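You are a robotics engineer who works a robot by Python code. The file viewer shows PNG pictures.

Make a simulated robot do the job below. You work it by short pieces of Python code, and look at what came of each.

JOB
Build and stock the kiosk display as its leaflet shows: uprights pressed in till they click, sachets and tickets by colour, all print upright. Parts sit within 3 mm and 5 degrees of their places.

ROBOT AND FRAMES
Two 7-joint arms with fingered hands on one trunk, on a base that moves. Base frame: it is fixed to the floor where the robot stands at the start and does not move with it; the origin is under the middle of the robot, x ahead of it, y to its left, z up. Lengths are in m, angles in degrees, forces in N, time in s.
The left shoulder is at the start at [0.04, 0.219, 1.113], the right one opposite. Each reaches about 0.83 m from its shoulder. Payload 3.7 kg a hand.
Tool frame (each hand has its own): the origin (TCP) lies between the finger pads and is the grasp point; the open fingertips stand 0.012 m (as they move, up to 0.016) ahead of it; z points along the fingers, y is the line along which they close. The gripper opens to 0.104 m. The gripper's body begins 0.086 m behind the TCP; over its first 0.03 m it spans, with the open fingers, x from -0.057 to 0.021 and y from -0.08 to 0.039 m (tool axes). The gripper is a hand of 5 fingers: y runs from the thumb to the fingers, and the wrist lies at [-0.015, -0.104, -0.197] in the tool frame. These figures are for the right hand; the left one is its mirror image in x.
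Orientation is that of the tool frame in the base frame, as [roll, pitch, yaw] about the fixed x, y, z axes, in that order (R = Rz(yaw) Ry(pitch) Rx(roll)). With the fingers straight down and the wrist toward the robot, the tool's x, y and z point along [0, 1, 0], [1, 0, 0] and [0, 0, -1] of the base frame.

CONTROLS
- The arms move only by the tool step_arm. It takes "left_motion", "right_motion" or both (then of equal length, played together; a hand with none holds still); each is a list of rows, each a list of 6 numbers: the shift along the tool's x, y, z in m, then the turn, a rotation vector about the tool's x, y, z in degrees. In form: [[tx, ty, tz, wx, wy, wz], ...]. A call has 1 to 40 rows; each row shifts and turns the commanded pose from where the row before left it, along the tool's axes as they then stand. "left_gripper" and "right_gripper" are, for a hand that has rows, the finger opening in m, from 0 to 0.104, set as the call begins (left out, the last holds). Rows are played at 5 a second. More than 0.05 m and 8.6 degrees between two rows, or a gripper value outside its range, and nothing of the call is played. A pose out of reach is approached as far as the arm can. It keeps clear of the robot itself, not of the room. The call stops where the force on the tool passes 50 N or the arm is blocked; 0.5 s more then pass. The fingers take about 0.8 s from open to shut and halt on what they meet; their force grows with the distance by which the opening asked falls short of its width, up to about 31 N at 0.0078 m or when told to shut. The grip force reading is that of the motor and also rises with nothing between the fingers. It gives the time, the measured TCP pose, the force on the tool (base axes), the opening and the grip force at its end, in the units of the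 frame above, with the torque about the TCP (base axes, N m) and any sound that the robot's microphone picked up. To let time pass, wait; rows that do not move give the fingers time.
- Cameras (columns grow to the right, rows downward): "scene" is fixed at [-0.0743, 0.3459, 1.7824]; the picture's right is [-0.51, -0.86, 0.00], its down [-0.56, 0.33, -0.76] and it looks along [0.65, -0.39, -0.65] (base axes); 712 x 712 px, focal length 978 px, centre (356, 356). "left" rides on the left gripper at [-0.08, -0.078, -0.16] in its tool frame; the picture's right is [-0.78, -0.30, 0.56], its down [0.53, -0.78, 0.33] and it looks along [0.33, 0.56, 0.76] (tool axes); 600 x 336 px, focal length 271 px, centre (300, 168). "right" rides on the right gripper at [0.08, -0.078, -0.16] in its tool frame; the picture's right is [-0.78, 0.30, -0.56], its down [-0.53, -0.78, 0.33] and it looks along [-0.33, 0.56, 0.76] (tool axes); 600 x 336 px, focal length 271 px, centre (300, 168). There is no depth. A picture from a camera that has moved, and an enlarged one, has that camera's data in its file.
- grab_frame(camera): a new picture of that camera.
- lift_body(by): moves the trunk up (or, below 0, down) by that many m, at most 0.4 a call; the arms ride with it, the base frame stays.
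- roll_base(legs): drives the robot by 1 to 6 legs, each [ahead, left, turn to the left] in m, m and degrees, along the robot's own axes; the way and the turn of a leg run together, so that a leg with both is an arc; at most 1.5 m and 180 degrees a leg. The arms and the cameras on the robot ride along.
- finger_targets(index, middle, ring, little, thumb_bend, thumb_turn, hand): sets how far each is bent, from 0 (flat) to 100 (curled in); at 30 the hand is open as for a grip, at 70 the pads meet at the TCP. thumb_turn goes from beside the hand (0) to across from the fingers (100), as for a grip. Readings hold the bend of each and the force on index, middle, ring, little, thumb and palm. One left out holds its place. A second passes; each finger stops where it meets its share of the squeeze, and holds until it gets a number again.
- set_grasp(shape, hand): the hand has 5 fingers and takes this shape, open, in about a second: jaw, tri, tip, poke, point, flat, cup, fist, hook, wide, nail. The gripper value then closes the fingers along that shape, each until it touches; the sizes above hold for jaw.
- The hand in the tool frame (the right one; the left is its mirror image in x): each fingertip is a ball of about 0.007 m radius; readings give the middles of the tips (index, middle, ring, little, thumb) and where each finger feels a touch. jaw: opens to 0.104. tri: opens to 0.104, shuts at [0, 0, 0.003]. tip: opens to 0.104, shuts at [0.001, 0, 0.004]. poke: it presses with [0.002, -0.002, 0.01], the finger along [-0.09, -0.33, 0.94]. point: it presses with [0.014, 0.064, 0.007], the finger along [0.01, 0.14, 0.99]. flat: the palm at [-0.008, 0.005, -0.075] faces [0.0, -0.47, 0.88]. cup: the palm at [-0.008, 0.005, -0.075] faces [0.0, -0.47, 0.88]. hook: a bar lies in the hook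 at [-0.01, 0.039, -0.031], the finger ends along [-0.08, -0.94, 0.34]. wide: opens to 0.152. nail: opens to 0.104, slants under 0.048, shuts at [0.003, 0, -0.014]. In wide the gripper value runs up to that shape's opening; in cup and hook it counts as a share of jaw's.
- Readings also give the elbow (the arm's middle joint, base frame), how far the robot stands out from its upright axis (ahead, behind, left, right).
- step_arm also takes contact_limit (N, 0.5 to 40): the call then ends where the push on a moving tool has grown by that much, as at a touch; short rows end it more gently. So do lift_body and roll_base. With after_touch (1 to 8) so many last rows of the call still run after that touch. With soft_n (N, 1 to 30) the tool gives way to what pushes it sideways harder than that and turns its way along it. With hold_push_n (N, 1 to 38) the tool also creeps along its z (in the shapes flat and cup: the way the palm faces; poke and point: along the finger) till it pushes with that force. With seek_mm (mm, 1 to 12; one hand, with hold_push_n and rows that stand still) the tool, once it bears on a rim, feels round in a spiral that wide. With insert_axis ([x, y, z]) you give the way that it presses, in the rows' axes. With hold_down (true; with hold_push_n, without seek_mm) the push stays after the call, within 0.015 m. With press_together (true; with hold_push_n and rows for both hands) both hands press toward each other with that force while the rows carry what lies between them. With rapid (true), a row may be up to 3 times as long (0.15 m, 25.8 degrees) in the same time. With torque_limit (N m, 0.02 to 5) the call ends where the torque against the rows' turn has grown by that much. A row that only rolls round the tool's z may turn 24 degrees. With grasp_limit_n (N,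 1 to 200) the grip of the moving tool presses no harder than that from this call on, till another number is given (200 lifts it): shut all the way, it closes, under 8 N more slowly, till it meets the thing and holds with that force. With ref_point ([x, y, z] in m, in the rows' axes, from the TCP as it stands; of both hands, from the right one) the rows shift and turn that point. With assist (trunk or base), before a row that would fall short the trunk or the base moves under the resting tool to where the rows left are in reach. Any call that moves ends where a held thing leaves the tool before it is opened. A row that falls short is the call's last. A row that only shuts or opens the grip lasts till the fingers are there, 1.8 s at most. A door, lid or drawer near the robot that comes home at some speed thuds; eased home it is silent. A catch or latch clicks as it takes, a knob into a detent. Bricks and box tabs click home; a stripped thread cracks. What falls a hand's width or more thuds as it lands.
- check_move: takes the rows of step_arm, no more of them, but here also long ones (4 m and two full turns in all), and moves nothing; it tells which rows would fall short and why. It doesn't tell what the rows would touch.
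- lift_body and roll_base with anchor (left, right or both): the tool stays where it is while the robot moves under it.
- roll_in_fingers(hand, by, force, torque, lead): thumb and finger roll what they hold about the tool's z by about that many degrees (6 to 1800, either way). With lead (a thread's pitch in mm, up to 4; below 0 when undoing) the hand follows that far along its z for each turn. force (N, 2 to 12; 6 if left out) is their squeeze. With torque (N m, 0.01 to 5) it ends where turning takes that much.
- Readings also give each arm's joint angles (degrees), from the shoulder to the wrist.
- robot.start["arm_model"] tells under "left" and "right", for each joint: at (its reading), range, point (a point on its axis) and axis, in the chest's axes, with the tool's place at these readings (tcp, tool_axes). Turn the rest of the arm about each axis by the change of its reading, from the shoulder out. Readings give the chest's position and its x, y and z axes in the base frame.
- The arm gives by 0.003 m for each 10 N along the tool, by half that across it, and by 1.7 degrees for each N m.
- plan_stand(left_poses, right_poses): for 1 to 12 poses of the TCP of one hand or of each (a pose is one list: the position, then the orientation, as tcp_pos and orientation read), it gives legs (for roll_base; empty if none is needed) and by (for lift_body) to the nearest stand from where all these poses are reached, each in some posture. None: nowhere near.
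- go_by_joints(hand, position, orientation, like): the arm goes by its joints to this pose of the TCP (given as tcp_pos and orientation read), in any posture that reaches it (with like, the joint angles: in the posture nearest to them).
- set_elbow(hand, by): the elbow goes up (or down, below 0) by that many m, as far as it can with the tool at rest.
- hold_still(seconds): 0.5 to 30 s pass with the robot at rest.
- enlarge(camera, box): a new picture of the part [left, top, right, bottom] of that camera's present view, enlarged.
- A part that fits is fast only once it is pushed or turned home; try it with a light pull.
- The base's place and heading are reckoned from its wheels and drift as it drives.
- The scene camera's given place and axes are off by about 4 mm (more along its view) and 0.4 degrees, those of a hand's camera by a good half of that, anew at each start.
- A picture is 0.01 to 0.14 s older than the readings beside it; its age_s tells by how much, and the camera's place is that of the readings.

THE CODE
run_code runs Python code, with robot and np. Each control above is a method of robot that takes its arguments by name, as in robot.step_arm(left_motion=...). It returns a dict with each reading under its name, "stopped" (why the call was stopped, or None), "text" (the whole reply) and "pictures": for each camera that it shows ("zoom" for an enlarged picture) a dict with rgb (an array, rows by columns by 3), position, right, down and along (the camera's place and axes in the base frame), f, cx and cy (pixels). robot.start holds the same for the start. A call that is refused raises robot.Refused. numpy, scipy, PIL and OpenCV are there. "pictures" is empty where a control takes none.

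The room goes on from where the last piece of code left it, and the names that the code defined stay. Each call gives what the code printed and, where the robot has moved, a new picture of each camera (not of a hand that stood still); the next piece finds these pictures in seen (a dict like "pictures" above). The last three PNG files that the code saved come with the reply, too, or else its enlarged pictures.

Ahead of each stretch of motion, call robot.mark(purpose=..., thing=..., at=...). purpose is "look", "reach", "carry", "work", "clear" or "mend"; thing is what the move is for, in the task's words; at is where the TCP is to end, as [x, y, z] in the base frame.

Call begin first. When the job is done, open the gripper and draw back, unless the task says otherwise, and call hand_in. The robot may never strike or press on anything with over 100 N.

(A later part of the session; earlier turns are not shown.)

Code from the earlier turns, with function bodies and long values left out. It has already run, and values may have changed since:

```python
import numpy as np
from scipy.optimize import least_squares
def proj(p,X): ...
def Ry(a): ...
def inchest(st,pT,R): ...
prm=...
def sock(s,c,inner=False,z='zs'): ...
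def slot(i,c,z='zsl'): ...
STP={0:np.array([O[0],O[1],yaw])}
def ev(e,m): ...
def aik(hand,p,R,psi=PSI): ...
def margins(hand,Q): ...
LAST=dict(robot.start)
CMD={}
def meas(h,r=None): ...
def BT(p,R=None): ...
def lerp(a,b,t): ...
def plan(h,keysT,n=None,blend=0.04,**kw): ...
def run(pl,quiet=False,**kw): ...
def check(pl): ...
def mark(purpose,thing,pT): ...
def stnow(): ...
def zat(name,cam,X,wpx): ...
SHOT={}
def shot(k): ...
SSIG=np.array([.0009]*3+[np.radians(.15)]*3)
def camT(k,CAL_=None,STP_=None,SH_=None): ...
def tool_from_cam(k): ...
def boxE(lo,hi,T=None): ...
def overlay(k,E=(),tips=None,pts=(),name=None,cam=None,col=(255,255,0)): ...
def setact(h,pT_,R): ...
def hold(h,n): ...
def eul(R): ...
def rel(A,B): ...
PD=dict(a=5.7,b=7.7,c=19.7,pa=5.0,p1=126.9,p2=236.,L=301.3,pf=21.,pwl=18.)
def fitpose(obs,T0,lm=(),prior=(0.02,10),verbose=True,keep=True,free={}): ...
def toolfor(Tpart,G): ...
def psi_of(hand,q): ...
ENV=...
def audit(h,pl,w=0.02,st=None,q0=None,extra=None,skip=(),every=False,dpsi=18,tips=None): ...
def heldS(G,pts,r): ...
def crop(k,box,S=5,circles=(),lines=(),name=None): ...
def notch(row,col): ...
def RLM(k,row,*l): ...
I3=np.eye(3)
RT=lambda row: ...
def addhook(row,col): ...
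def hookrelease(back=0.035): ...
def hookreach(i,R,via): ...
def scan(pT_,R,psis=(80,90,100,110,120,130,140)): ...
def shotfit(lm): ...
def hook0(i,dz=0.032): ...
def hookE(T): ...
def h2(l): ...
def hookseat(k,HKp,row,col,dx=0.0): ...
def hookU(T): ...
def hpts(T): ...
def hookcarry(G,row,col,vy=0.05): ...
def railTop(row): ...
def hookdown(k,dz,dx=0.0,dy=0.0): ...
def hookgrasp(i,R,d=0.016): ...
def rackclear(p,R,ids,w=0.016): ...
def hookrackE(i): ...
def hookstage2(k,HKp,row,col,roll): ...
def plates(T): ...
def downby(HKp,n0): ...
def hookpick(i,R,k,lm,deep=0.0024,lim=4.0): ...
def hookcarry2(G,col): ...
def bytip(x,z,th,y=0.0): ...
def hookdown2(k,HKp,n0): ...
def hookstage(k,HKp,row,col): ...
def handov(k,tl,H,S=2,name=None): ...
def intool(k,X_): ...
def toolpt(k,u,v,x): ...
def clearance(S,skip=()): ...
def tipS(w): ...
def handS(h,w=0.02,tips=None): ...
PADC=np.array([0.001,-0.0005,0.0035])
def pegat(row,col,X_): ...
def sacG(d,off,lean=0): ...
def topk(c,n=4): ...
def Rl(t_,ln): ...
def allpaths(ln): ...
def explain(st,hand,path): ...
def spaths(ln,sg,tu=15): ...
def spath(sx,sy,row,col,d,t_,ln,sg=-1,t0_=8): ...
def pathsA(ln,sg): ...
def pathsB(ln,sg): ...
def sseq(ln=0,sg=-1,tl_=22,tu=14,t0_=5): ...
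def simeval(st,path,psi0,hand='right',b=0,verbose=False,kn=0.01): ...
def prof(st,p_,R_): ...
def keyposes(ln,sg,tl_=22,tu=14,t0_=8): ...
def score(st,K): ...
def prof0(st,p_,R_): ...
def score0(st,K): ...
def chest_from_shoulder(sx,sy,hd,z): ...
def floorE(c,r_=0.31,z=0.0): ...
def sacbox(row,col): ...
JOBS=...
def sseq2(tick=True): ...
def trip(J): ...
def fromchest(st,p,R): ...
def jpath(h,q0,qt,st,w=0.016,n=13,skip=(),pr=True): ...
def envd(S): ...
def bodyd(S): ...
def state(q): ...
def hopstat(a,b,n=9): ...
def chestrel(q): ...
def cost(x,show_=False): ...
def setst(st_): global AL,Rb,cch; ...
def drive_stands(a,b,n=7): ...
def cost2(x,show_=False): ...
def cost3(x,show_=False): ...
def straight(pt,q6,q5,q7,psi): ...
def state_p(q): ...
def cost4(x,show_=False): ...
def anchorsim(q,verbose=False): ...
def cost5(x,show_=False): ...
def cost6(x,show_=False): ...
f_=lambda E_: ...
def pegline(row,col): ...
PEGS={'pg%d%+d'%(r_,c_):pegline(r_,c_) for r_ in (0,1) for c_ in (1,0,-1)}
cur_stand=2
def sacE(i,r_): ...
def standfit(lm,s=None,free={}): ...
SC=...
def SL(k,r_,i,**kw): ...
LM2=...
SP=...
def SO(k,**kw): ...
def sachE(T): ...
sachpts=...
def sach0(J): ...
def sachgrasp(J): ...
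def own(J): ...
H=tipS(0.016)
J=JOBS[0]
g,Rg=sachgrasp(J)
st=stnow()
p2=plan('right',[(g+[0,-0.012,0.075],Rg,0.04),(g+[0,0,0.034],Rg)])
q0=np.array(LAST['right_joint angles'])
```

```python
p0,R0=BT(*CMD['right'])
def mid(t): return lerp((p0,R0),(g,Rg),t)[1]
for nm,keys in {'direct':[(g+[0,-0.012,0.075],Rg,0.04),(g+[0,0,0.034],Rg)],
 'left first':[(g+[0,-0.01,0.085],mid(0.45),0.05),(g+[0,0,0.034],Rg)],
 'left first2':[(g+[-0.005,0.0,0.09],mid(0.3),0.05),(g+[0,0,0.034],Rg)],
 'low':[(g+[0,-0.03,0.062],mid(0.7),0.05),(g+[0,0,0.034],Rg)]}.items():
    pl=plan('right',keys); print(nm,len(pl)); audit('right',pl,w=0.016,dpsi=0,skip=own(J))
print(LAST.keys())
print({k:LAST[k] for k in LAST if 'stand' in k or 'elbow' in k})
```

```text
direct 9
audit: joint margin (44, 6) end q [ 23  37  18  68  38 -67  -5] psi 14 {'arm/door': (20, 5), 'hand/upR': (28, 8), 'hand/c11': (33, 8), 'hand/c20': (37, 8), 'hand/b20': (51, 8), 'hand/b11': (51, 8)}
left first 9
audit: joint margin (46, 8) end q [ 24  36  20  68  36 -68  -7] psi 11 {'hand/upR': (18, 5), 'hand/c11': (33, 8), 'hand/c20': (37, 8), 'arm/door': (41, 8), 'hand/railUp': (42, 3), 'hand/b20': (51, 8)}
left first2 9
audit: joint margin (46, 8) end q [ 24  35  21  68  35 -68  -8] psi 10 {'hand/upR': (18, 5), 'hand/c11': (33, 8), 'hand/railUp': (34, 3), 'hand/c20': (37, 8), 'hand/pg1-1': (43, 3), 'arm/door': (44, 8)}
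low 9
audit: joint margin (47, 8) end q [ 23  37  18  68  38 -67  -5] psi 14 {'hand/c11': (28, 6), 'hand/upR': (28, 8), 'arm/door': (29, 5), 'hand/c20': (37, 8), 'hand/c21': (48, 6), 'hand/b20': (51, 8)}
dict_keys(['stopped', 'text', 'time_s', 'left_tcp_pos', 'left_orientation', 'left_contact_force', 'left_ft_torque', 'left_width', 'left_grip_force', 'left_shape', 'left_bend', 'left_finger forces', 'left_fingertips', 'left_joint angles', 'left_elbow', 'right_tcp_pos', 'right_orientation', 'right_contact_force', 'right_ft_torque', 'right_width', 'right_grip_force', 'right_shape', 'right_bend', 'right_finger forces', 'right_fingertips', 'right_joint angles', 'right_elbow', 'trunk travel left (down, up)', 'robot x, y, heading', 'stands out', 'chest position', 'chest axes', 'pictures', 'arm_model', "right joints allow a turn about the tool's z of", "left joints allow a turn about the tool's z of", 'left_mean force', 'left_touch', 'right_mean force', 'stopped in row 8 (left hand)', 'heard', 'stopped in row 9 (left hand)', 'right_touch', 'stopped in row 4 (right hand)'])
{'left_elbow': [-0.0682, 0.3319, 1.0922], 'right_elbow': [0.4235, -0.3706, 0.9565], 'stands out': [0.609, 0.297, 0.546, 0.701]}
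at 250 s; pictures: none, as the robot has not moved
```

```python
pl=plan('right',[(g+[0.002,-0.022,0.078],mid(0.55),0.05),(g+[0,0,0.034],Rg)])
audit('right',pl,w=0.016,dpsi=0,skip=own(J)); 
if check({'right':pl}):
    mark('reach','green sachet',g)
    r=run({'right':pl},right_gripper=0.016)
    print(psi_of('right',LAST['right_joint angles']), BT(LAST['right_elbow']))
    zat('r75','right',sach0(J)[0],200); zat('s75','scene',sach0(J)[0]+[0,0,0.01],120)
```

```text
audit: joint margin (47, 7) end q [ 23  37  19  68  37 -68  -6] psi 12 {'hand/upR': (22, 5), 'hand/c11': (33, 7), 'hand/c20': (37, 8), 'arm/door': (38, 7), 'hand/b20': (51, 8), 'hand/b11': (51, 8)}
{'right': 9} every row is in reach
t 253.0 stopped: None
right T [  60.2 -248.2  877.7] err [-0.1  0.1  0.8] [ 0.11 -0.07  0.03] F [ 0.1 -0.   0.3] w 0.0167 g 0.1 ff [0.1, 0.0, 0.0, 0.0, 0.0, 0.1]
   q [23.7, 37.0, 20.5, 69.9, 36.9, -68.8, -6.7] elbow [-0.334 -0.242  1.005]
11.699554446799306 [-0.3342 -0.242   1.0047]
at 253 s; pictures: scene, right, 680_zoom.png, 682_zoom.png
```

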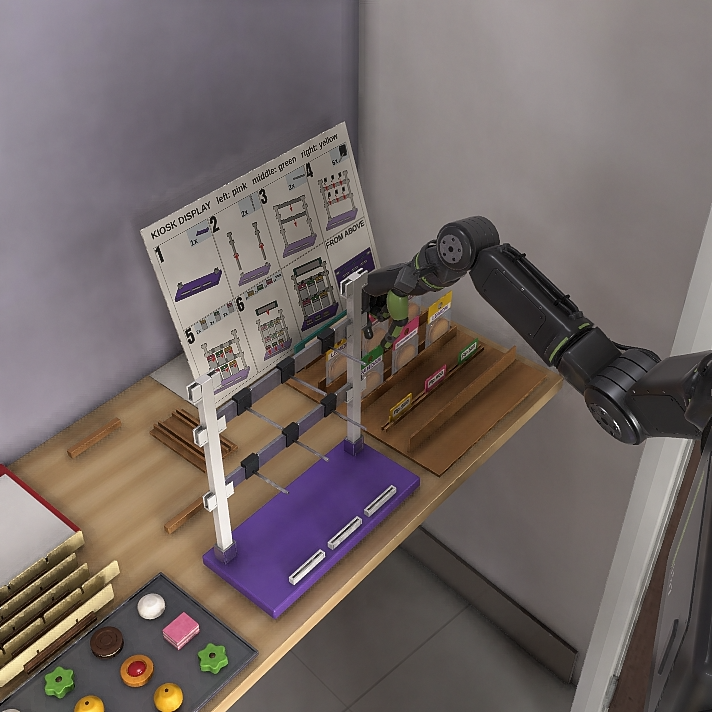

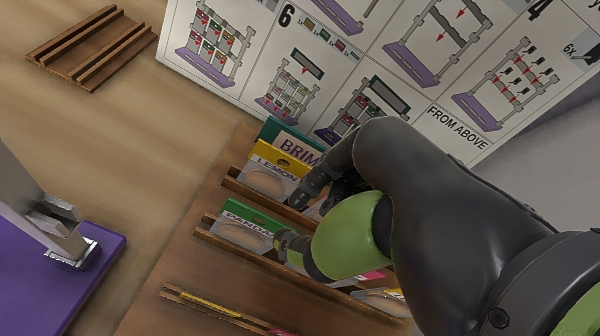

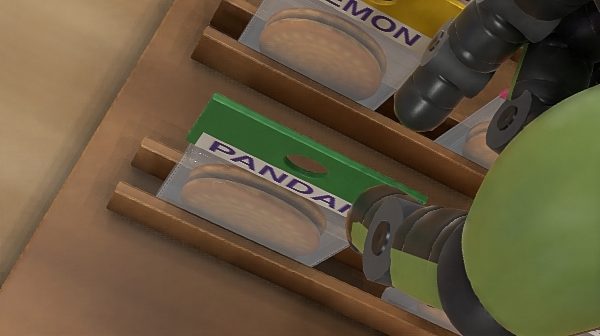

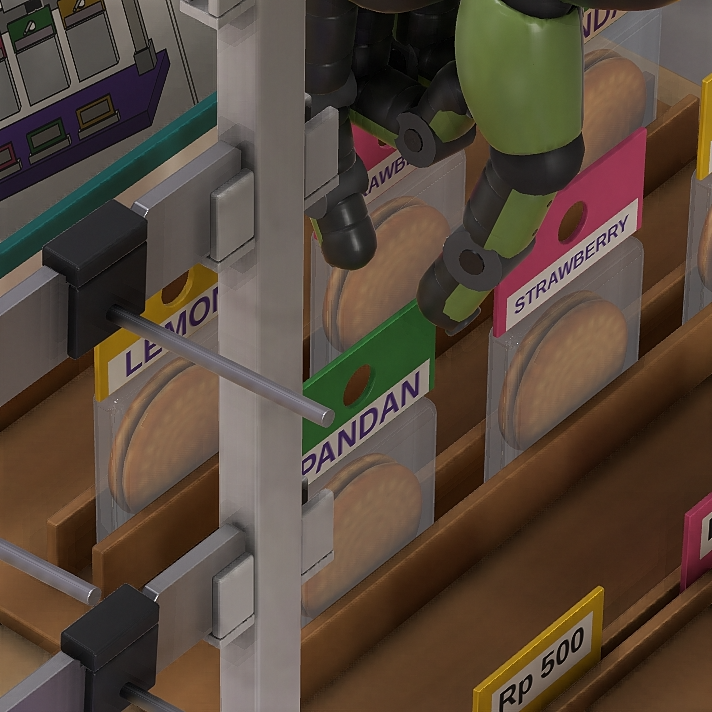

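```python
ob=SO('r75',TL=(214,98),BL=(187.5,139.5),lTL=(202,132.5),lBL=(194,144.5),H=(306,164.5))+SO('s75',BR=(435,389),H=(359,385.5),lTR=(428,361),lBR=(429,392))
Ts=fitpose(ob,sach0(J),prior=(0.003,1.5))
overlay('r75',sachE(Ts),tips=LAST['right_fingertips']); overlay('s75',sachE(Ts))
tl=tool_from_cam('r75'); print(tl[0],eul(tl[1]), LAST['right_fingertips'])
```

```text
fit p [  61.2 -231.4  847.2] eul [ 0.37  0.96 -0.1 ] rms 1.2 sd [0.76 0.89 1.03] [0.51 0.68 0.61] {}
[ 0.0605 -0.249   0.8779] [178.04  -9.17  90.33] [[-0.0004, 0.0142, 0.004], [-0.0078, -0.0044, -0.0481], [-0.0247, -0.0073, -0.055], [-0.0369, -0.0084, -0.0625], [-0.0001, -0.0154, 0.0029]]
at 253 s; pictures: ov_r75.png, ov_s75.png
```

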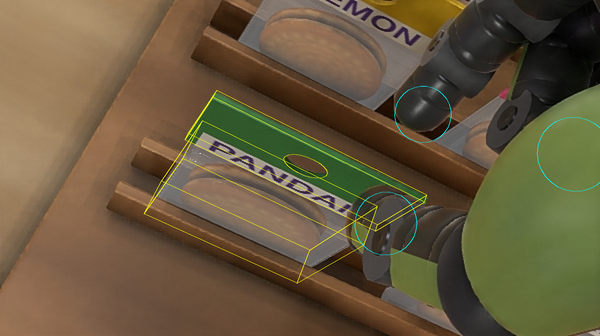

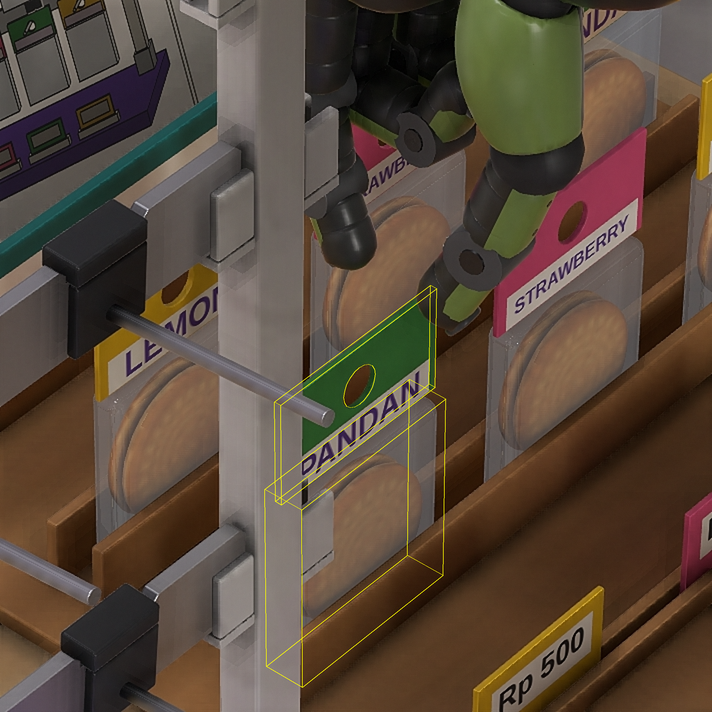

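```python
g1=g+[0.0006,-0.0006,-0.001]
pl=plan('right',[(g1,Rg)],n=4)
mark('reach','green sachet',g1)
r=run({'right':pl},quiet=True)
r=run({'right':hold('right',5)},right_gripper=0.0,grasp_limit_n=4)
print(LAST['right_fingertips'],LAST.get('right_touch'))
zat('r76','right',sach0(J)[0],160); zat('s76','scene',sach0(J)[0],100)
```

```text
t 256.0 stopped: None
right T [  60.1 -247.2  843.5] err [-0.8  1.7  1.6] [ 0.11 -0.07 -0.07] F [-1.   0.5  1.7] w 0.0 g 4.2 ff [5.1, 0.0, 0.1, 0.0, 5.0, 0.0]
   q [22.7, 35.4, 20.3, 65.7, 37.0, -63.7, -9.1] elbow [-0.339 -0.237  0.996]
right_touch [[0.0014, -0.0001, 0.0036], None, None, None, [-0.0006, -0.0019, 0.0038]]
[[0.0017, 0.0051, 0.0038], [-0.0083, -0.0044, -0.0551], [-0.0248, -0.0061, -0.0626], [-0.036, -0.007, -0.0677], [0.0004, -0.0079, 0.0029]] [[0.0014, -0.0001, 0.0036], None, None, None, [-0.0006, -0.0019, 0.0038]]
at 256 s; pictures: scene, right, 687_zoom.png, 689_zoom.png
```

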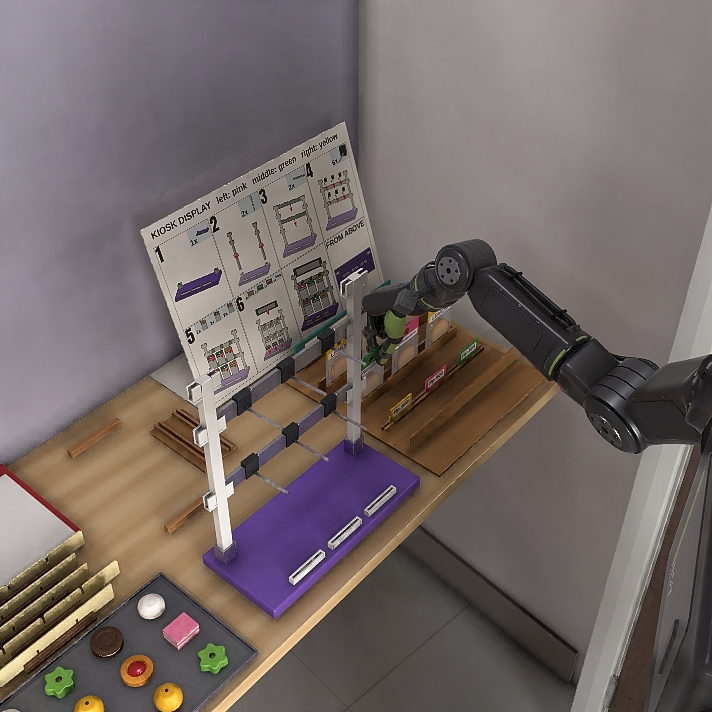

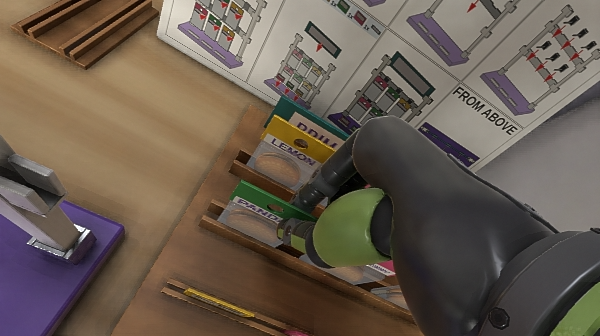

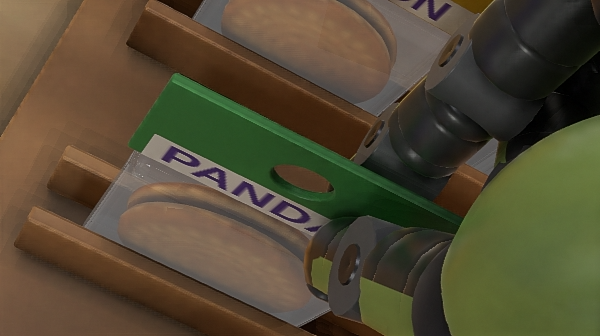

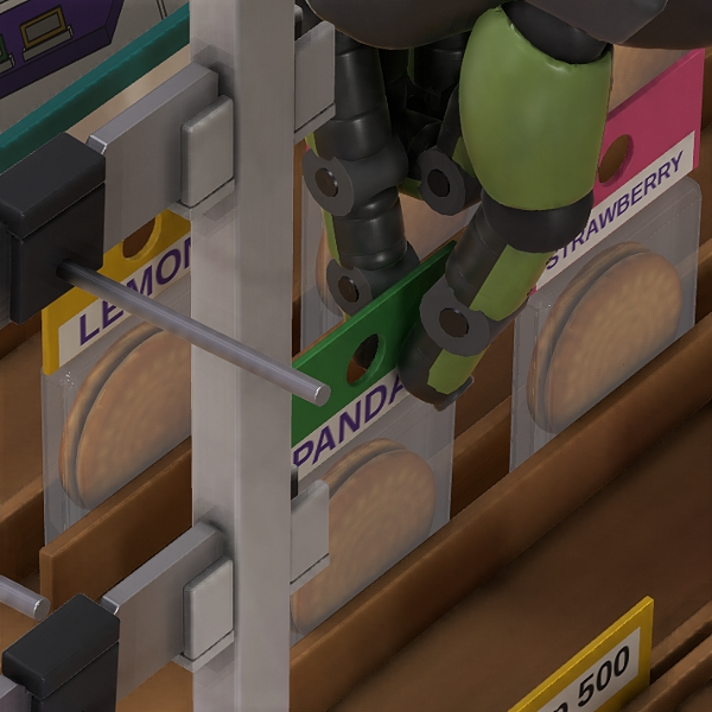

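```python
for k in own(J): ENV.pop(k,None)
gl=g1+[-0.002,0,0.046]
pl=plan('right',[(gl,Rg)],n=4)
mark('carry','green sachet',pegat(0,0,-0.035)+[0,-0.017,-0.008])
r=run({'right':pl})
print(LAST['right_fingertips'],LAST.get('right_touch'))
zat('r77','right',sach0(J)[0]+[0,0,0.03],160); zat('s77','scene',sach0(J)[0]+[0,0,0.03],100)
```

```text
t 257.1 stopped: None
right T [  58.2 -247.3  888.3] err [-0.7  1.6  0.4] [ 0.01 -0.07 -0.07] F [ 0.1 -0.3  0.3] w 0.0 g 3.6 ff [5.0, 0.0, 0.0, 0.0, 5.0, 0.0]
   q [23.4, 37.6, 20.6, 72.0, 37.0, -70.5, -5.4] elbow [-0.333 -0.244  1.003]
right_touch [[0.0003, -0.0002, 0.0043], None, None, None, [-0.0003, -0.002, 0.004]]
[[0.0013, 0.005, 0.0037], [-0.0077, -0.0038, -0.0548], [-0.0248, -0.0061, -0.0626], [-0.036, -0.007, -0.0677], [-0.0004, -0.0079, 0.0035]] [[0.0003, -0.0002, 0.0043], None, None, None, [-0.0003, -0.002, 0.004]]
at 257 s; pictures: scene, right, 693_zoom.png, 695_zoom.png
```

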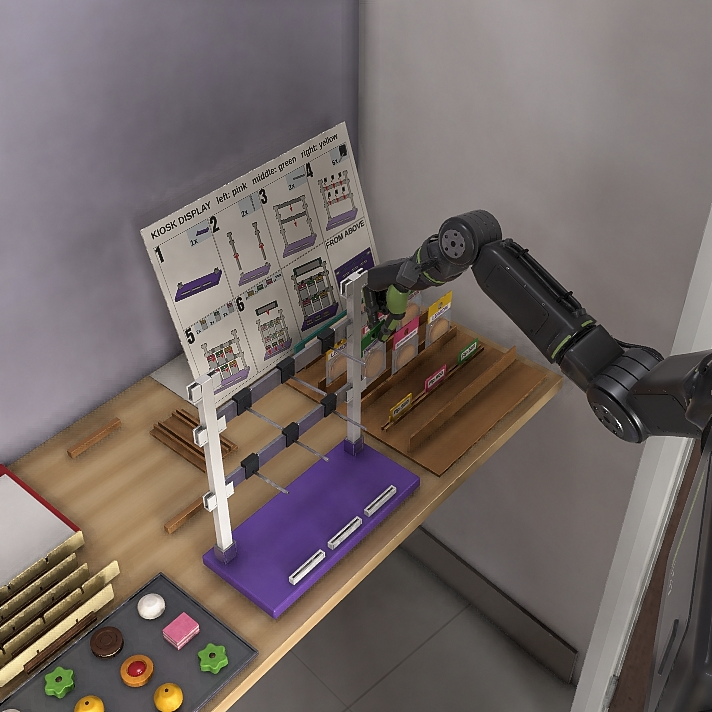

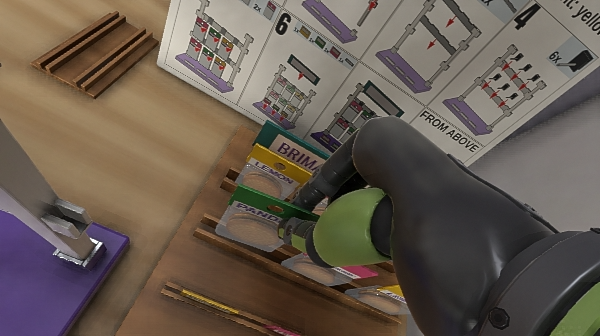

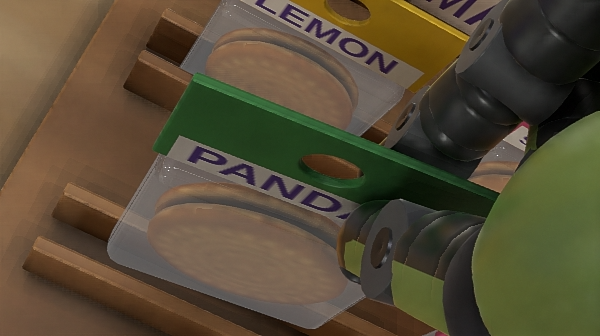

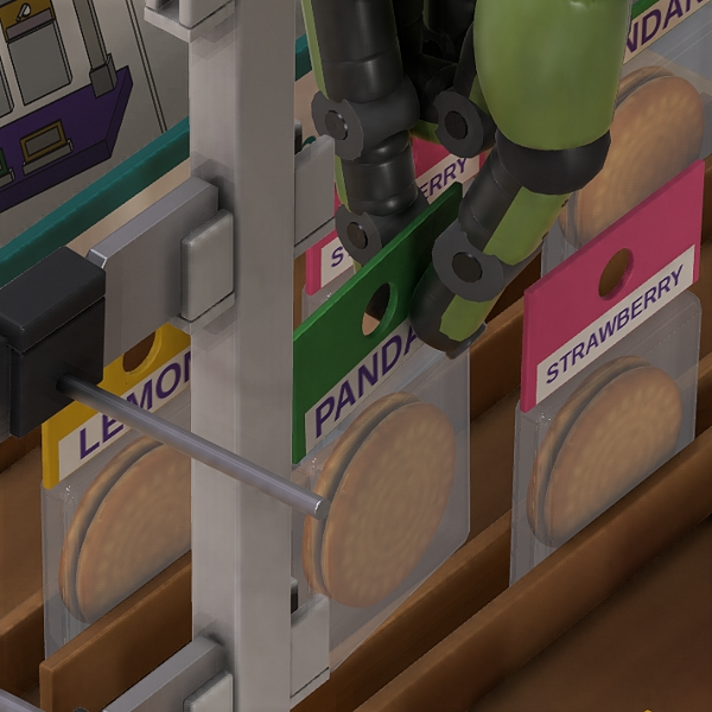

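```python
ob=SO('r77',TL=(192,79),BL=(154,150),lTL=(179,136),lBL=(166,156),H=(332,170))+SO('s77',TR=(461,184),H=(379,310),lTL=(306,406),lBL=(306,452))
Ts=fitpose(ob,(sach0(J)[0]+[0,0,0.045],I3),prior=(0.005,6))
overlay('r77',sachE(Ts),tips=LAST['right_fingertips']); overlay('s77',sachE(Ts))
tl=tool_from_cam('r77'); print(tl[0],eul(tl[1])); Gs=rel(tl,Ts); print(Gs[0]*1000, Ts[1].T@(tl[0]+tl[1]@PADC-Ts[0])*1000)
print(PD)
```

```text
fit p [  57.1 -231.8  892.7] eul [-0.76  1.48  5.39] rms 1.8 sd [0.71 0.84 0.92] [0.49 0.61 0.5 ] {}
    ('s77', '-1,lw,-lu', 306, 406) [-1.3  4.9]
[ 0.0579 -0.2486  0.8887] [178.    -9.11  90.27]
[17.2389 -0.6446 -1.3029] [ -0.8637 -15.1439  -7.5303]
{'a': np.float64(5.637332402892901), 'b': np.float64(7.490453547296281), 'c': np.float64(19.710871557788515), 'pa': np.float64(4.885904524985134), 'p1': 126.9, 'p2': np.float64(237.05822110568982), 'L': np.float64(301.94073205750453), 'pf': np.float64(20.38714353098508), 'pwl': np.float64(17.495605023150816), 'rt': np.float64(1.8890058724009753), 'RL': np.float64(112.97004016665336), 'RO': np.float64(115.40529898569204), 'rh': np.float64(25.281815823997928), 'rc': np.float64(2.0136316284415954), 'nw': np.float64(13.869047333840115), 'hd': 4.9, 'hw': 10.8, 'hf': np.float64(25.060844778296367), 'hb': np.float64(21.41787558091624), 'hr': np.float64(19.051825477041323), 'px': np.float64(65.36218843892868), 'pz': np.float64(10.746032145734704), 'fi': 2.3, 'cw': 29.8, 'cu': 12.7, 'cd': 19.4, 'lw': 26.8, 'lu': 8.6, 'bw': 28.0, 'bt': 6.0, 'bd': 79.0}
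at 257 s; pictures: ov_r77.png, ov_s77.png
```

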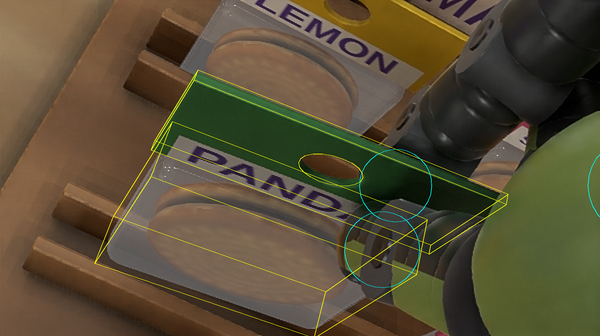

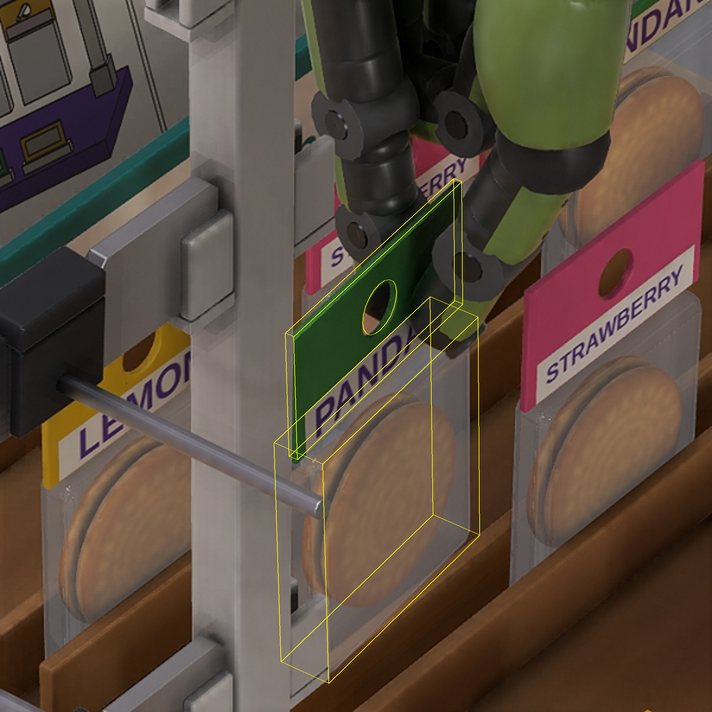

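```python
def sachT(row,col,X_,t,dz=0,dy=0): return (pegat(row,col,X_)+[0,dy,dz],Ry(-t))
setact('right',*tl)
HSs=heldS(Gs,sachpts,0.001)
Tp=toolfor(sachT(0,0,-0.078,18),Gs); print(Tp[0],eul(Tp[1]))
keys=[([-0.04,-0.215,0.897],lerp(tl,Tp,0.75)[1],0.06),([-0.098,-0.12,0.897],Tp[1],0.05),(Tp[0]+[-0.014,-0.022,0],Tp[1],0.02),Tp]
pl=plan('right',keys,slow_end=0.04); print(len(pl))
audit('right',pl,w=0.002,extra=HSs,dpsi=4,every=True)
for X_ in (-0.06,-0.045,-0.035):
    Tq=toolfor(sachT(0,0,X_,18),Gs)
    for w_ in (0.002,0.012):
        S=handS('right',w_); S=np.c_[Tq[0]+S[:,:3]@Tq[1].T,S[:,3]]; c=clearance(S); print(X_,w_,{k:round(v*1000) for k,v in sorted(c.items(),key=lambda kv:kv[1])[:6]})
```

```text
[-0.0774 -0.017   0.8997] [158.3  -11.01  88.47]
12
0 [ 0.045 -0.244  0.89 ] [ 19  36  22  76  37 -69  -3] 13 45
1 [ 0.016 -0.234  0.892] [  9  32  27  89  36 -68   0] 13 47
2 [-0.015 -0.221  0.895] [  1  28  31 100  34 -65   1] 13 44
3 [-0.042 -0.201  0.896] [ -3  22  32 109  31 -63   4] 12 35
4 [-0.064 -0.176  0.897] [ -7  17  31 116  27 -61   6] 10 28
5 [-0.081 -0.146  0.897] [ -9  12  29 121  22 -60   8] 7 22
6 [-0.092 -0.115  0.897] [ -9   7  25 125  15 -60   9] 4 19
7 [-0.095 -0.081  0.898] [ -8   3  21 126   8 -60  11] 0 17
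8 [-0.092 -0.048  0.899] [ -5   0  16 126   1 -61  12] -4 18
9 [-0.084 -0.027  0.9  ] [ -3  -2  13 124  -2 -61  13] -6 19
10 [-0.079 -0.019  0.9  ] [ -2  -2  12 123  -3 -61  13] -6 20
11 [-0.077 -0.017  0.9  ] [ -2  -2  12 123  -3 -61  14] -6 20
audit: joint margin (17, 7) end q [ -2  -2  12 123  -3 -61  14] psi -6 {'hand/pg0+0': (7, 11), 'held/pg0+0': (8, 11), 'hand/pg0-1': (12, 7), 'held/slot1': (17, 0), 'held/upR': (18, 3), 'held/tk0': (20, 2)}
-0.06 0.002 {'pg0+0': 6, 'pg1-1': 17, 'pg1+0': 21, 'pg0-1': 25, 'hk0+0': 36, 'railLo': 38}
-0.06 0.012 {'pg0+0': 7, 'pg1-1': 17, 'pg1+0': 21, 'pg0-1': 25, 'hk0+0': 32, 'railLo': 35}
-0.045 0.002 {'pg0+0': 6, 'pg1-1': 15, 'pg1+0': 21, 'hk0+0': 21, 'railLo': 23, 'pg0-1': 24}
-0.045 0.012 {'pg0+0': 5, 'pg1-1': 15, 'hk0+0': 18, 'railLo': 20, 'pg1+0': 21, 'pg0-1': 24}
-0.035 0.002 {'pg0+0': 6, 'hk0+0': 11, 'railLo': 13, 'pg1-1': 14, 'pg1+0': 20, 'pg0-1': 23}
-0.035 0.012 {'pg0+0': 5, 'hk0+0': 8, 'railLo': 10, 'pg1-1': 14, 'pg1+0': 20, 'pg0-1': 23}
at 257 s; pictures: none, as the robot has not moved
```

```python
Tp=toolfor(sachT(0,0,-0.076,18),Gs)
keys=[([-0.044,-0.218,0.898],lerp(tl,Tp,0.75)[1],0.06),([-0.104,-0.12,0.898],Tp[1],0.05),(Tp[0]+[-0.02,-0.018,0],Tp[1],0.02),Tp]
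pl=plan('right',keys,slow_end=0.04); print(len(pl))
audit('right',pl,w=0.002,extra=HSs,dpsi=4)
if check({'right':pl}):
    mark('carry','green sachet',toolfor(sachT(0,0,-0.035,18),Gs)[0])
    r=run({'right':pl}); print(psi_of('right',LAST['right_joint angles']))
    zat('r78','right',pegat(0,0,-0.06),200); zat('s78','scene',pegat(0,0,-0.06),120);  zat('l78','left',pegat(0,0,-0.06),100)
```

```text
12
audit: joint margin (16, 7) end q [ -1  -2  12 122  -3 -61  14] psi -6 {'held/pg0+0': (6, 11), 'hand/pg0+0': (7, 11), 'held/slot1': (17, 0), 'hand/pg0-1': (17, 7), 'held/tk0': (20, 1), 'arm/door': (22, 1)}
{'right': 12} every row is in reach
t 260.2 stopped: None
right T [-75.8 -16.7 898.4] err [-0.5  0.3 -1.1] [-0.11  0.1   0.02] F [0.4 0.4 0.4] w 0.0 g 4.2 ff [6.4, 0.1, 0.0, 0.1, 6.4, 0.1]
   q [-4.1, 13.0, 2.9, 123.5, -4.8, -62.9, 33.0] elbow [-0.489 -0.165  0.915]
right_touch [[0.0016, -0.0002, 0.0039], None, None, None, [0.0017, -0.0018, 0.0042]]
12.702363628148222
at 260 s; pictures: scene, right, 700_zoom.png, 702_zoom.png, 704_zoom.png
```

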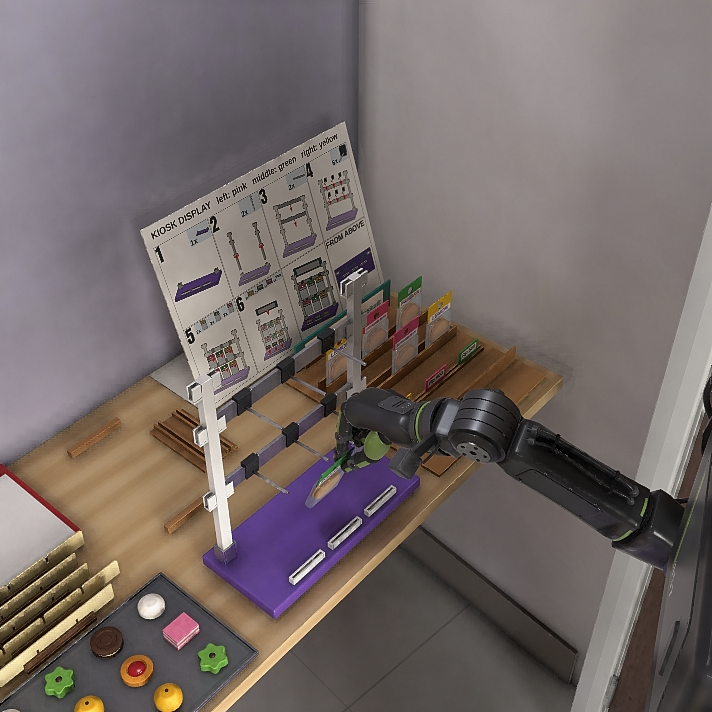

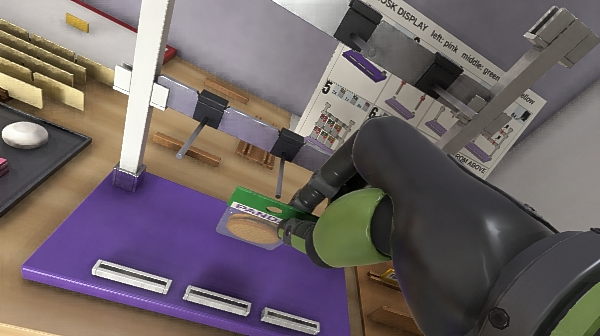

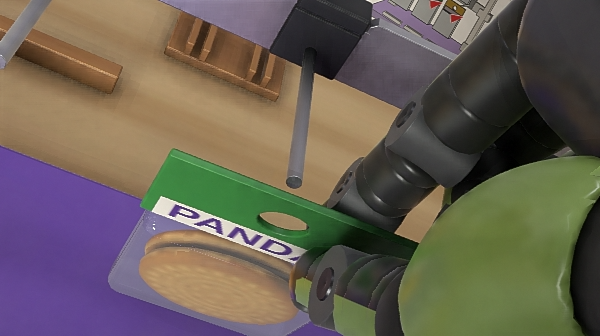

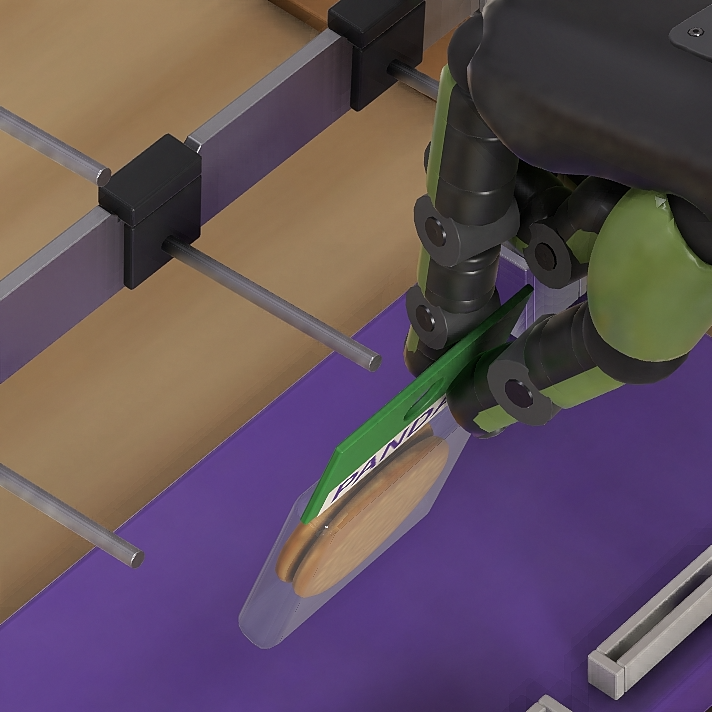

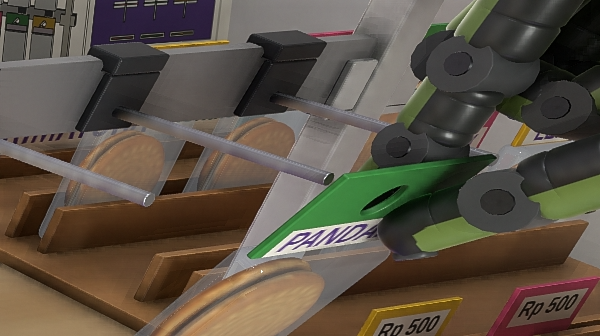

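```python
tip=lambda row,col:(pegline(row,col)[1]*1000).tolist()
root=lambda row,col:(pegline(row,col)[0]*1000).tolist()
ob=SO('r78',TL=(172,153),BL=(141,206),lTL=(160,197),lBL=(151,212),H=(283,222))+SO('s78',TL=(341,448),TR=(533,290),BL=(305,522),H=(427,399))+SO('l78',TL=(346,177),TR=(497,157),BL=(256,259),H=(385,198))
lm=[('r78',tip(0,0),294,182),('s78',tip(0,0),375,363),('l78',tip(0,0),328,179),('l78',tip(0,1),149,200),('s78',tip(0,1),137,559),('r78',root(0,0),310,51),('s78',root(0,0),168,242),('l78',root(0,0),119,114)]
Ts=fitpose(ob,sachT(0,0,-0.076,18),lm=lm,prior=(0.005,6))
print('hole - peg line',(Ts[0]-pegat(0,0,Ts[0][0]))*1000)
for k in ('r78','s78','l78'): overlay(k,sachE(Ts)+[pegline(0,0)])
```

```text
fit p [-78.4   0.4 903.8] eul [ -0.67 -18.89  -0.26] rms 1.5 sd [0.23 0.25 0.31] [0.32 0.47 0.3 ] {}
hole - peg line [ 0.      0.6564 -0.2011]
at 260 s; pictures: ov_r78.png, ov_s78.png, ov_l78.png
```

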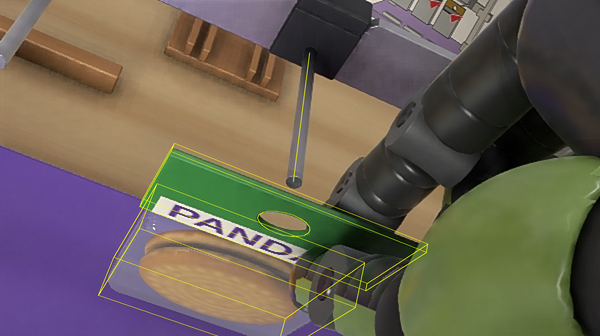

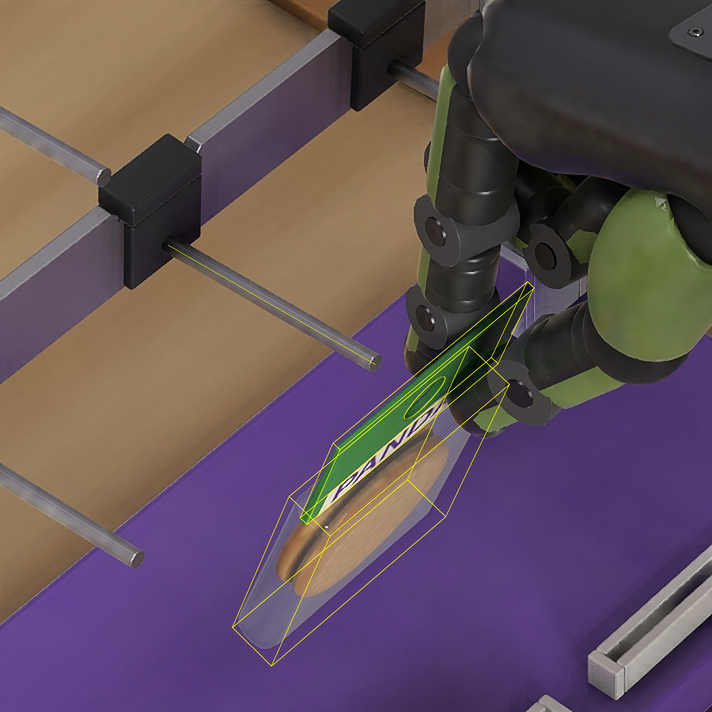

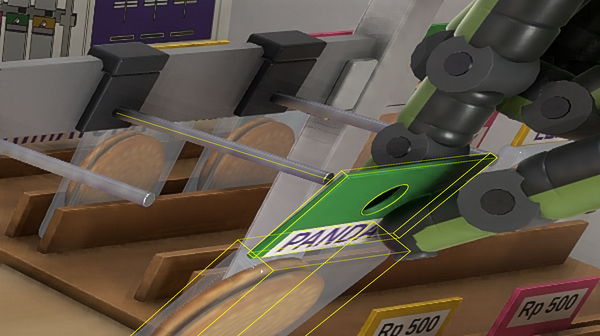

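```python
tl=tool_from_cam('r78'); Gs=rel(tl,Ts); setact('right',*tl); print(Gs[0]*1000,Ts[1].T@(tl[0]+tl[1]@PADC-Ts[0])*1000)
for t_ in (18,15,12,9,6,3):
    Tq=toolfor(sachT(0,0,-0.034,t_,dz=-0.003),Gs)
    for w_ in (0.002,0.02):
        S=handS('right',w_); S=np.c_[Tq[0]+S[:,:3]@Tq[1].T,S[:,3]]; c=clearance(S); print(t_,w_,{k:round(v*1000) for k,v in sorted(c.items(),key=lambda kv:kv[1])[:6]})
```

```text
[17.8369 -2.0691 -2.4729] [  0.5052 -15.5419  -8.9338]
18 0.002 {'pg0+0': 6, 'hk0+0': 8, 'railLo': 10, 'pg1-1': 16, 'pg0-1': 19, 'hk0-1': 22}
18 0.02 {'railLo': 3, 'hk0+0': 3, 'pg0+0': 6, 'pg1-1': 16, 'pg0-1': 19, 'hk0-1': 22}
15 0.002 {'pg0+0': 6, 'hk0+0': 8, 'railLo': 9, 'pg1-1': 12, 'pg0-1': 20, 'hk0-1': 21}
15 0.02 {'railLo': 2, 'hk0+0': 2, 'pg0+0': 6, 'pg1-1': 12, 'pg0-1': 20, 'hk0-1': 21}
12 0.002 {'hk0+0': 6, 'pg0+0': 6, 'railLo': 7, 'pg1-1': 10, 'railUp': 19, 'hk0-1': 19}
12 0.02 {'railLo': 1, 'hk0+0': 2, 'pg0+0': 6, 'pg1-1': 10, 'railUp': 19, 'hk0-1': 19}
9 0.002 {'pg1-1': 5, 'hk0+0': 5, 'railLo': 6, 'pg0+0': 6, 'railUp': 15, 'hk0-1': 18}
9 0.02 {'railLo': 0, 'hk0+0': 1, 'pg1-1': 5, 'pg0+0': 6, 'railUp': 15, 'hk0-1': 18}
6 0.002 {'pg1-1': 1, 'hk0+0': 4, 'railLo': 4, 'pg0+0': 6, 'railUp': 12, 'hk0-1': 16}
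6 0.02 {'railLo': -1, 'hk0+0': 1, 'pg1-1': 1, 'pg0+0': 6, 'railUp': 12, 'hk0-1': 16}
3 0.002 {'pg1-1': -4, 'railLo': 3, 'hk0+0': 3, 'pg0+0': 6, 'railUp': 9, 'hk0-1': 15}
3 0.02 {'pg1-1': -4, 'railLo': -3, 'hk0+0': 0, 'pg0+0': 6, 'railUp': 9, 'hk0-1': 15}
at 260 s; pictures: none, as the robot has not moved
```

```python
keys=[(*toolfor(sachT(0,0,-0.062,18),Gs),0.008),(*toolfor(sachT(0,0,-0.040,13.5,dz=-0.0005),Gs),0.004),toolfor(sachT(0,0,-0.0340,13,dz=-0.003),Gs)]
pl=plan('right',keys,v=0.009,w=2.5); print(len(pl))
audit('right',pl,w=0.002,dpsi=4)
mark('carry','green sachet',keys[-1][0])
r=run({'right':pl},contact_limit=3.5)
zat('r79','right',pegat(0,0,-0.035),160); zat('s79','scene',pegat(0,0,-0.035),120);  zat('l79','left',pegat(0,0,-0.035),100)
```

```text
7
audit: joint margin (22, 0) end q [  6  17   2 112   3 -67  31] psi 15 {'hand/pg0+0': (6, 4), 'hand/hk0+0': (7, 6), 'hand/railLo': (8, 6), 'hand/pg1-1': (10, 5), 'hand/hk0-1': (20, 6), 'hand/pg1+0': (20, 5)}
t 262.5 stopped: None
right T [-31.6 -16.3 892.3] err [0.5 1.4 0.2] [-0.24 -0.23 -0.12] F [0.2 0.3 0.8] w 0.0 g 3.6 ff [6.3, 0.1, 0.0, 0.0, 6.4, 0.0]
   q [6.0, 15.7, 3.3, 113.1, 2.1, -67.4, 30.9] elbow [-0.433 -0.165  0.924]
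right_touch [[0.0007, 0.0001, 0.0041], None, None, None, [0.0019, -0.0019, 0.0048]]
at 263 s; pictures: scene, right, 708_zoom.png, 710_zoom.png, 712_zoom.png
```

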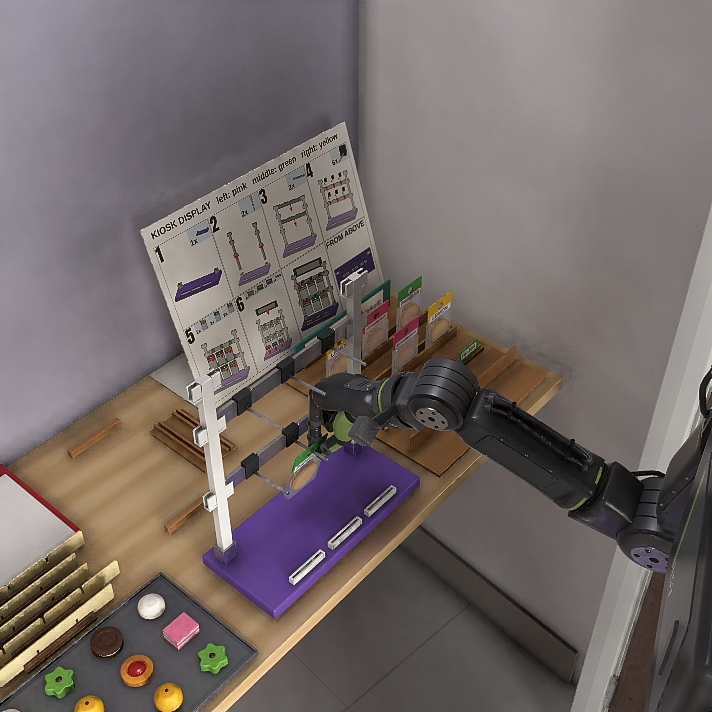

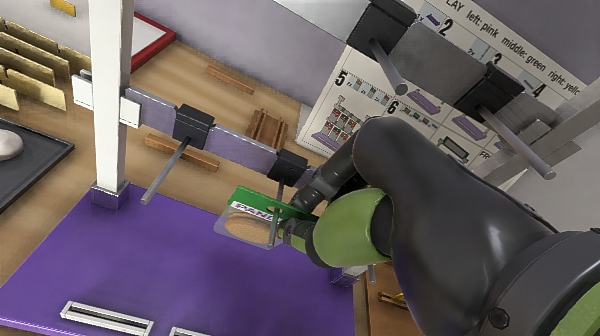

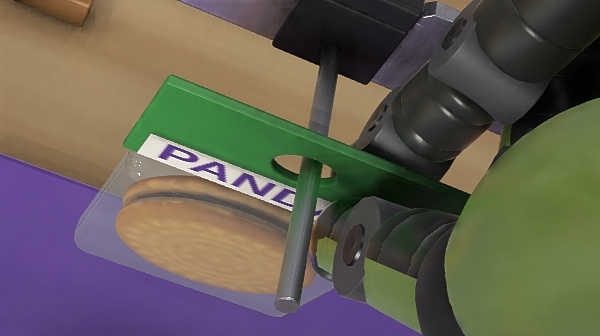

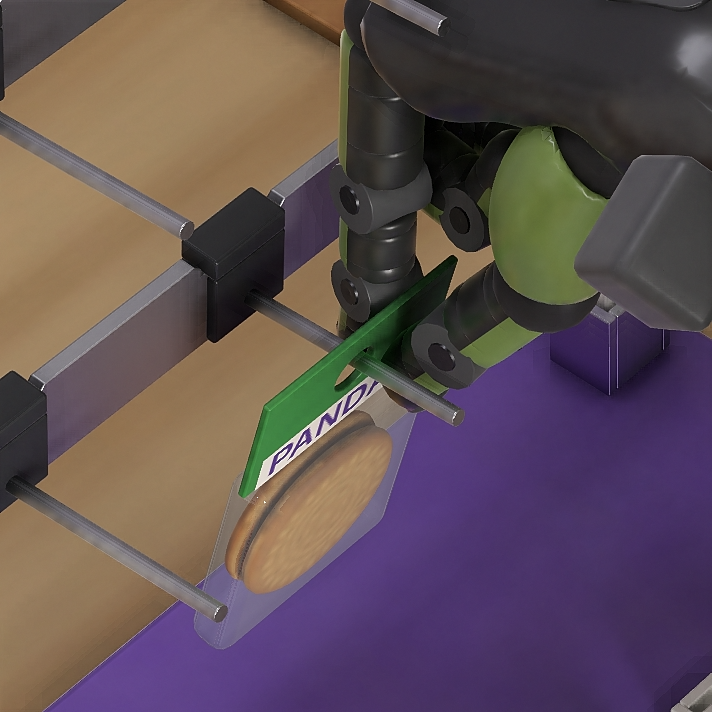

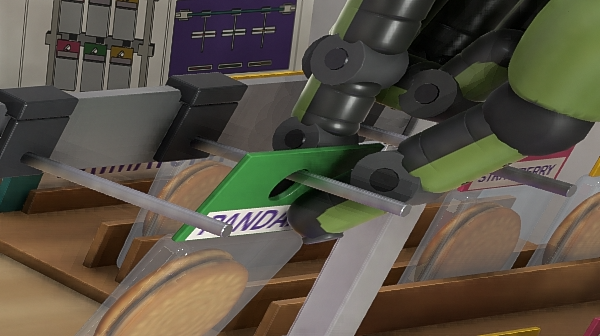

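```python
ob=SO('r79',TL=(167,79),BL=(123,145),lTL=(150,134),lBL=(138,152),H=(304,170))+SO('s79',TL=(268,406),TR=(458,259),BL=(243,497),H=(354,371))+SO('l79',TL=(251,156),TR=(386,146),BL=(179,241),H=(289,184))
lm=[('r79',tip(0,0),286,305),('s79',tip(0,0),459,418),('l79',tip(0,0),405,210),('l79',tip(0,1),228,230),('s79',tip(0,1),221,613),('r79',root(0,0),331,49),('s79',root(0,0),252,296),('l79',root(0,0),197,143),('s79',root(0,1),13,484),('l79',root(0,1),27,159)]
Ts=fitpose(ob,sachT(0,0,-0.034,13),lm=lm,prior=(0.005,6))
print('hole - peg line',(Ts[0]-pegat(0,0,Ts[0][0]))*1000)
for k in ('r79','s79','l79'): overlay(k,sachE(Ts)+[pegline(0,0)])
```

```text
fit p [-33.9  -0.6 897.2] eul [  1.88 -13.14   0.12] rms 1.1 sd [0.22 0.22 0.29] [0.31 0.45 0.31] {}
hole - peg line [ 0.     -0.1142 -3.1942]
at 263 s; pictures: ov_r79.png, ov_s79.png, ov_l79.png
```

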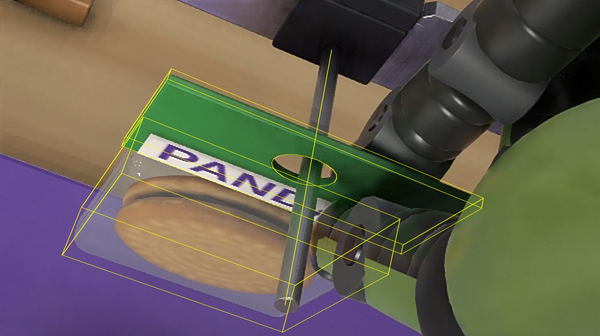

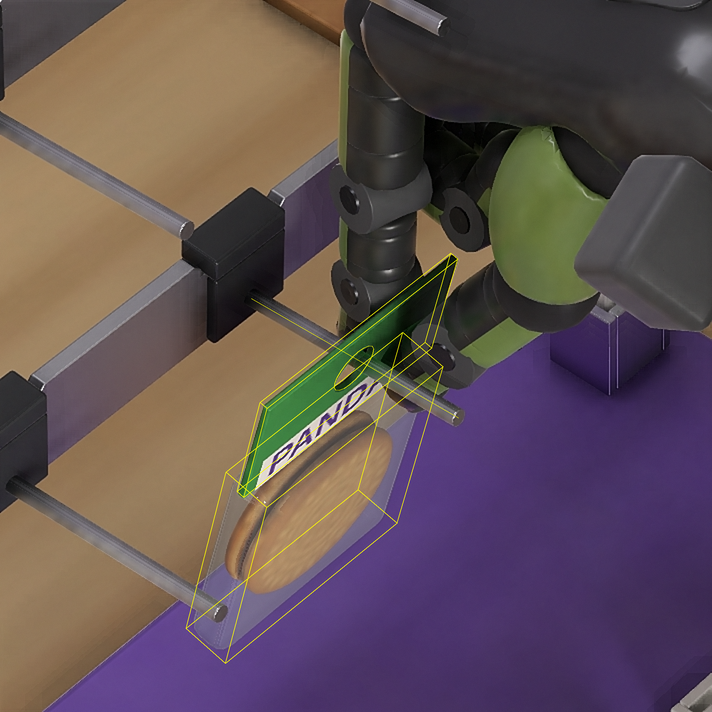

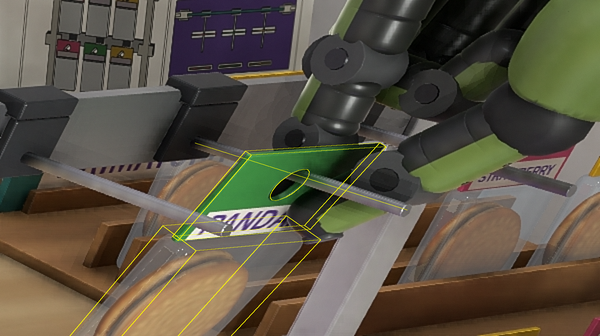

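```python
tl=tool_from_cam('r79'); setact('right',*tl)
mark('clear','green sachet',tl[0]+[-0.05,-0.03,0.03])
r=run({'right':hold('right',4)},right_gripper=0.016)
zat('r80','right',pegat(0,0,-0.035),160); zat('s80','scene',pegat(0,0,-0.035),120);  zat('l80','left',pegat(0,0,-0.035),100)
```

```text
t 264.3 stopped: None
right T [-32.9 -18.6 891.2] err [-1.4 -0.9 -0. ] [-0.23 -0.1  -0.18] F [-0.5  0.1  0.3] w 0.0166 g 0.1 ff [0.0, 0.2, 0.0, 0.0, 0.0, 0.0]
   q [5.9, 15.6, 3.3, 113.1, 2.1, -67.3, 30.9] elbow [-0.435 -0.164  0.925]
at 264 s; pictures: scene, right, 716_zoom.png, 718_zoom.png, 720_zoom.png
```

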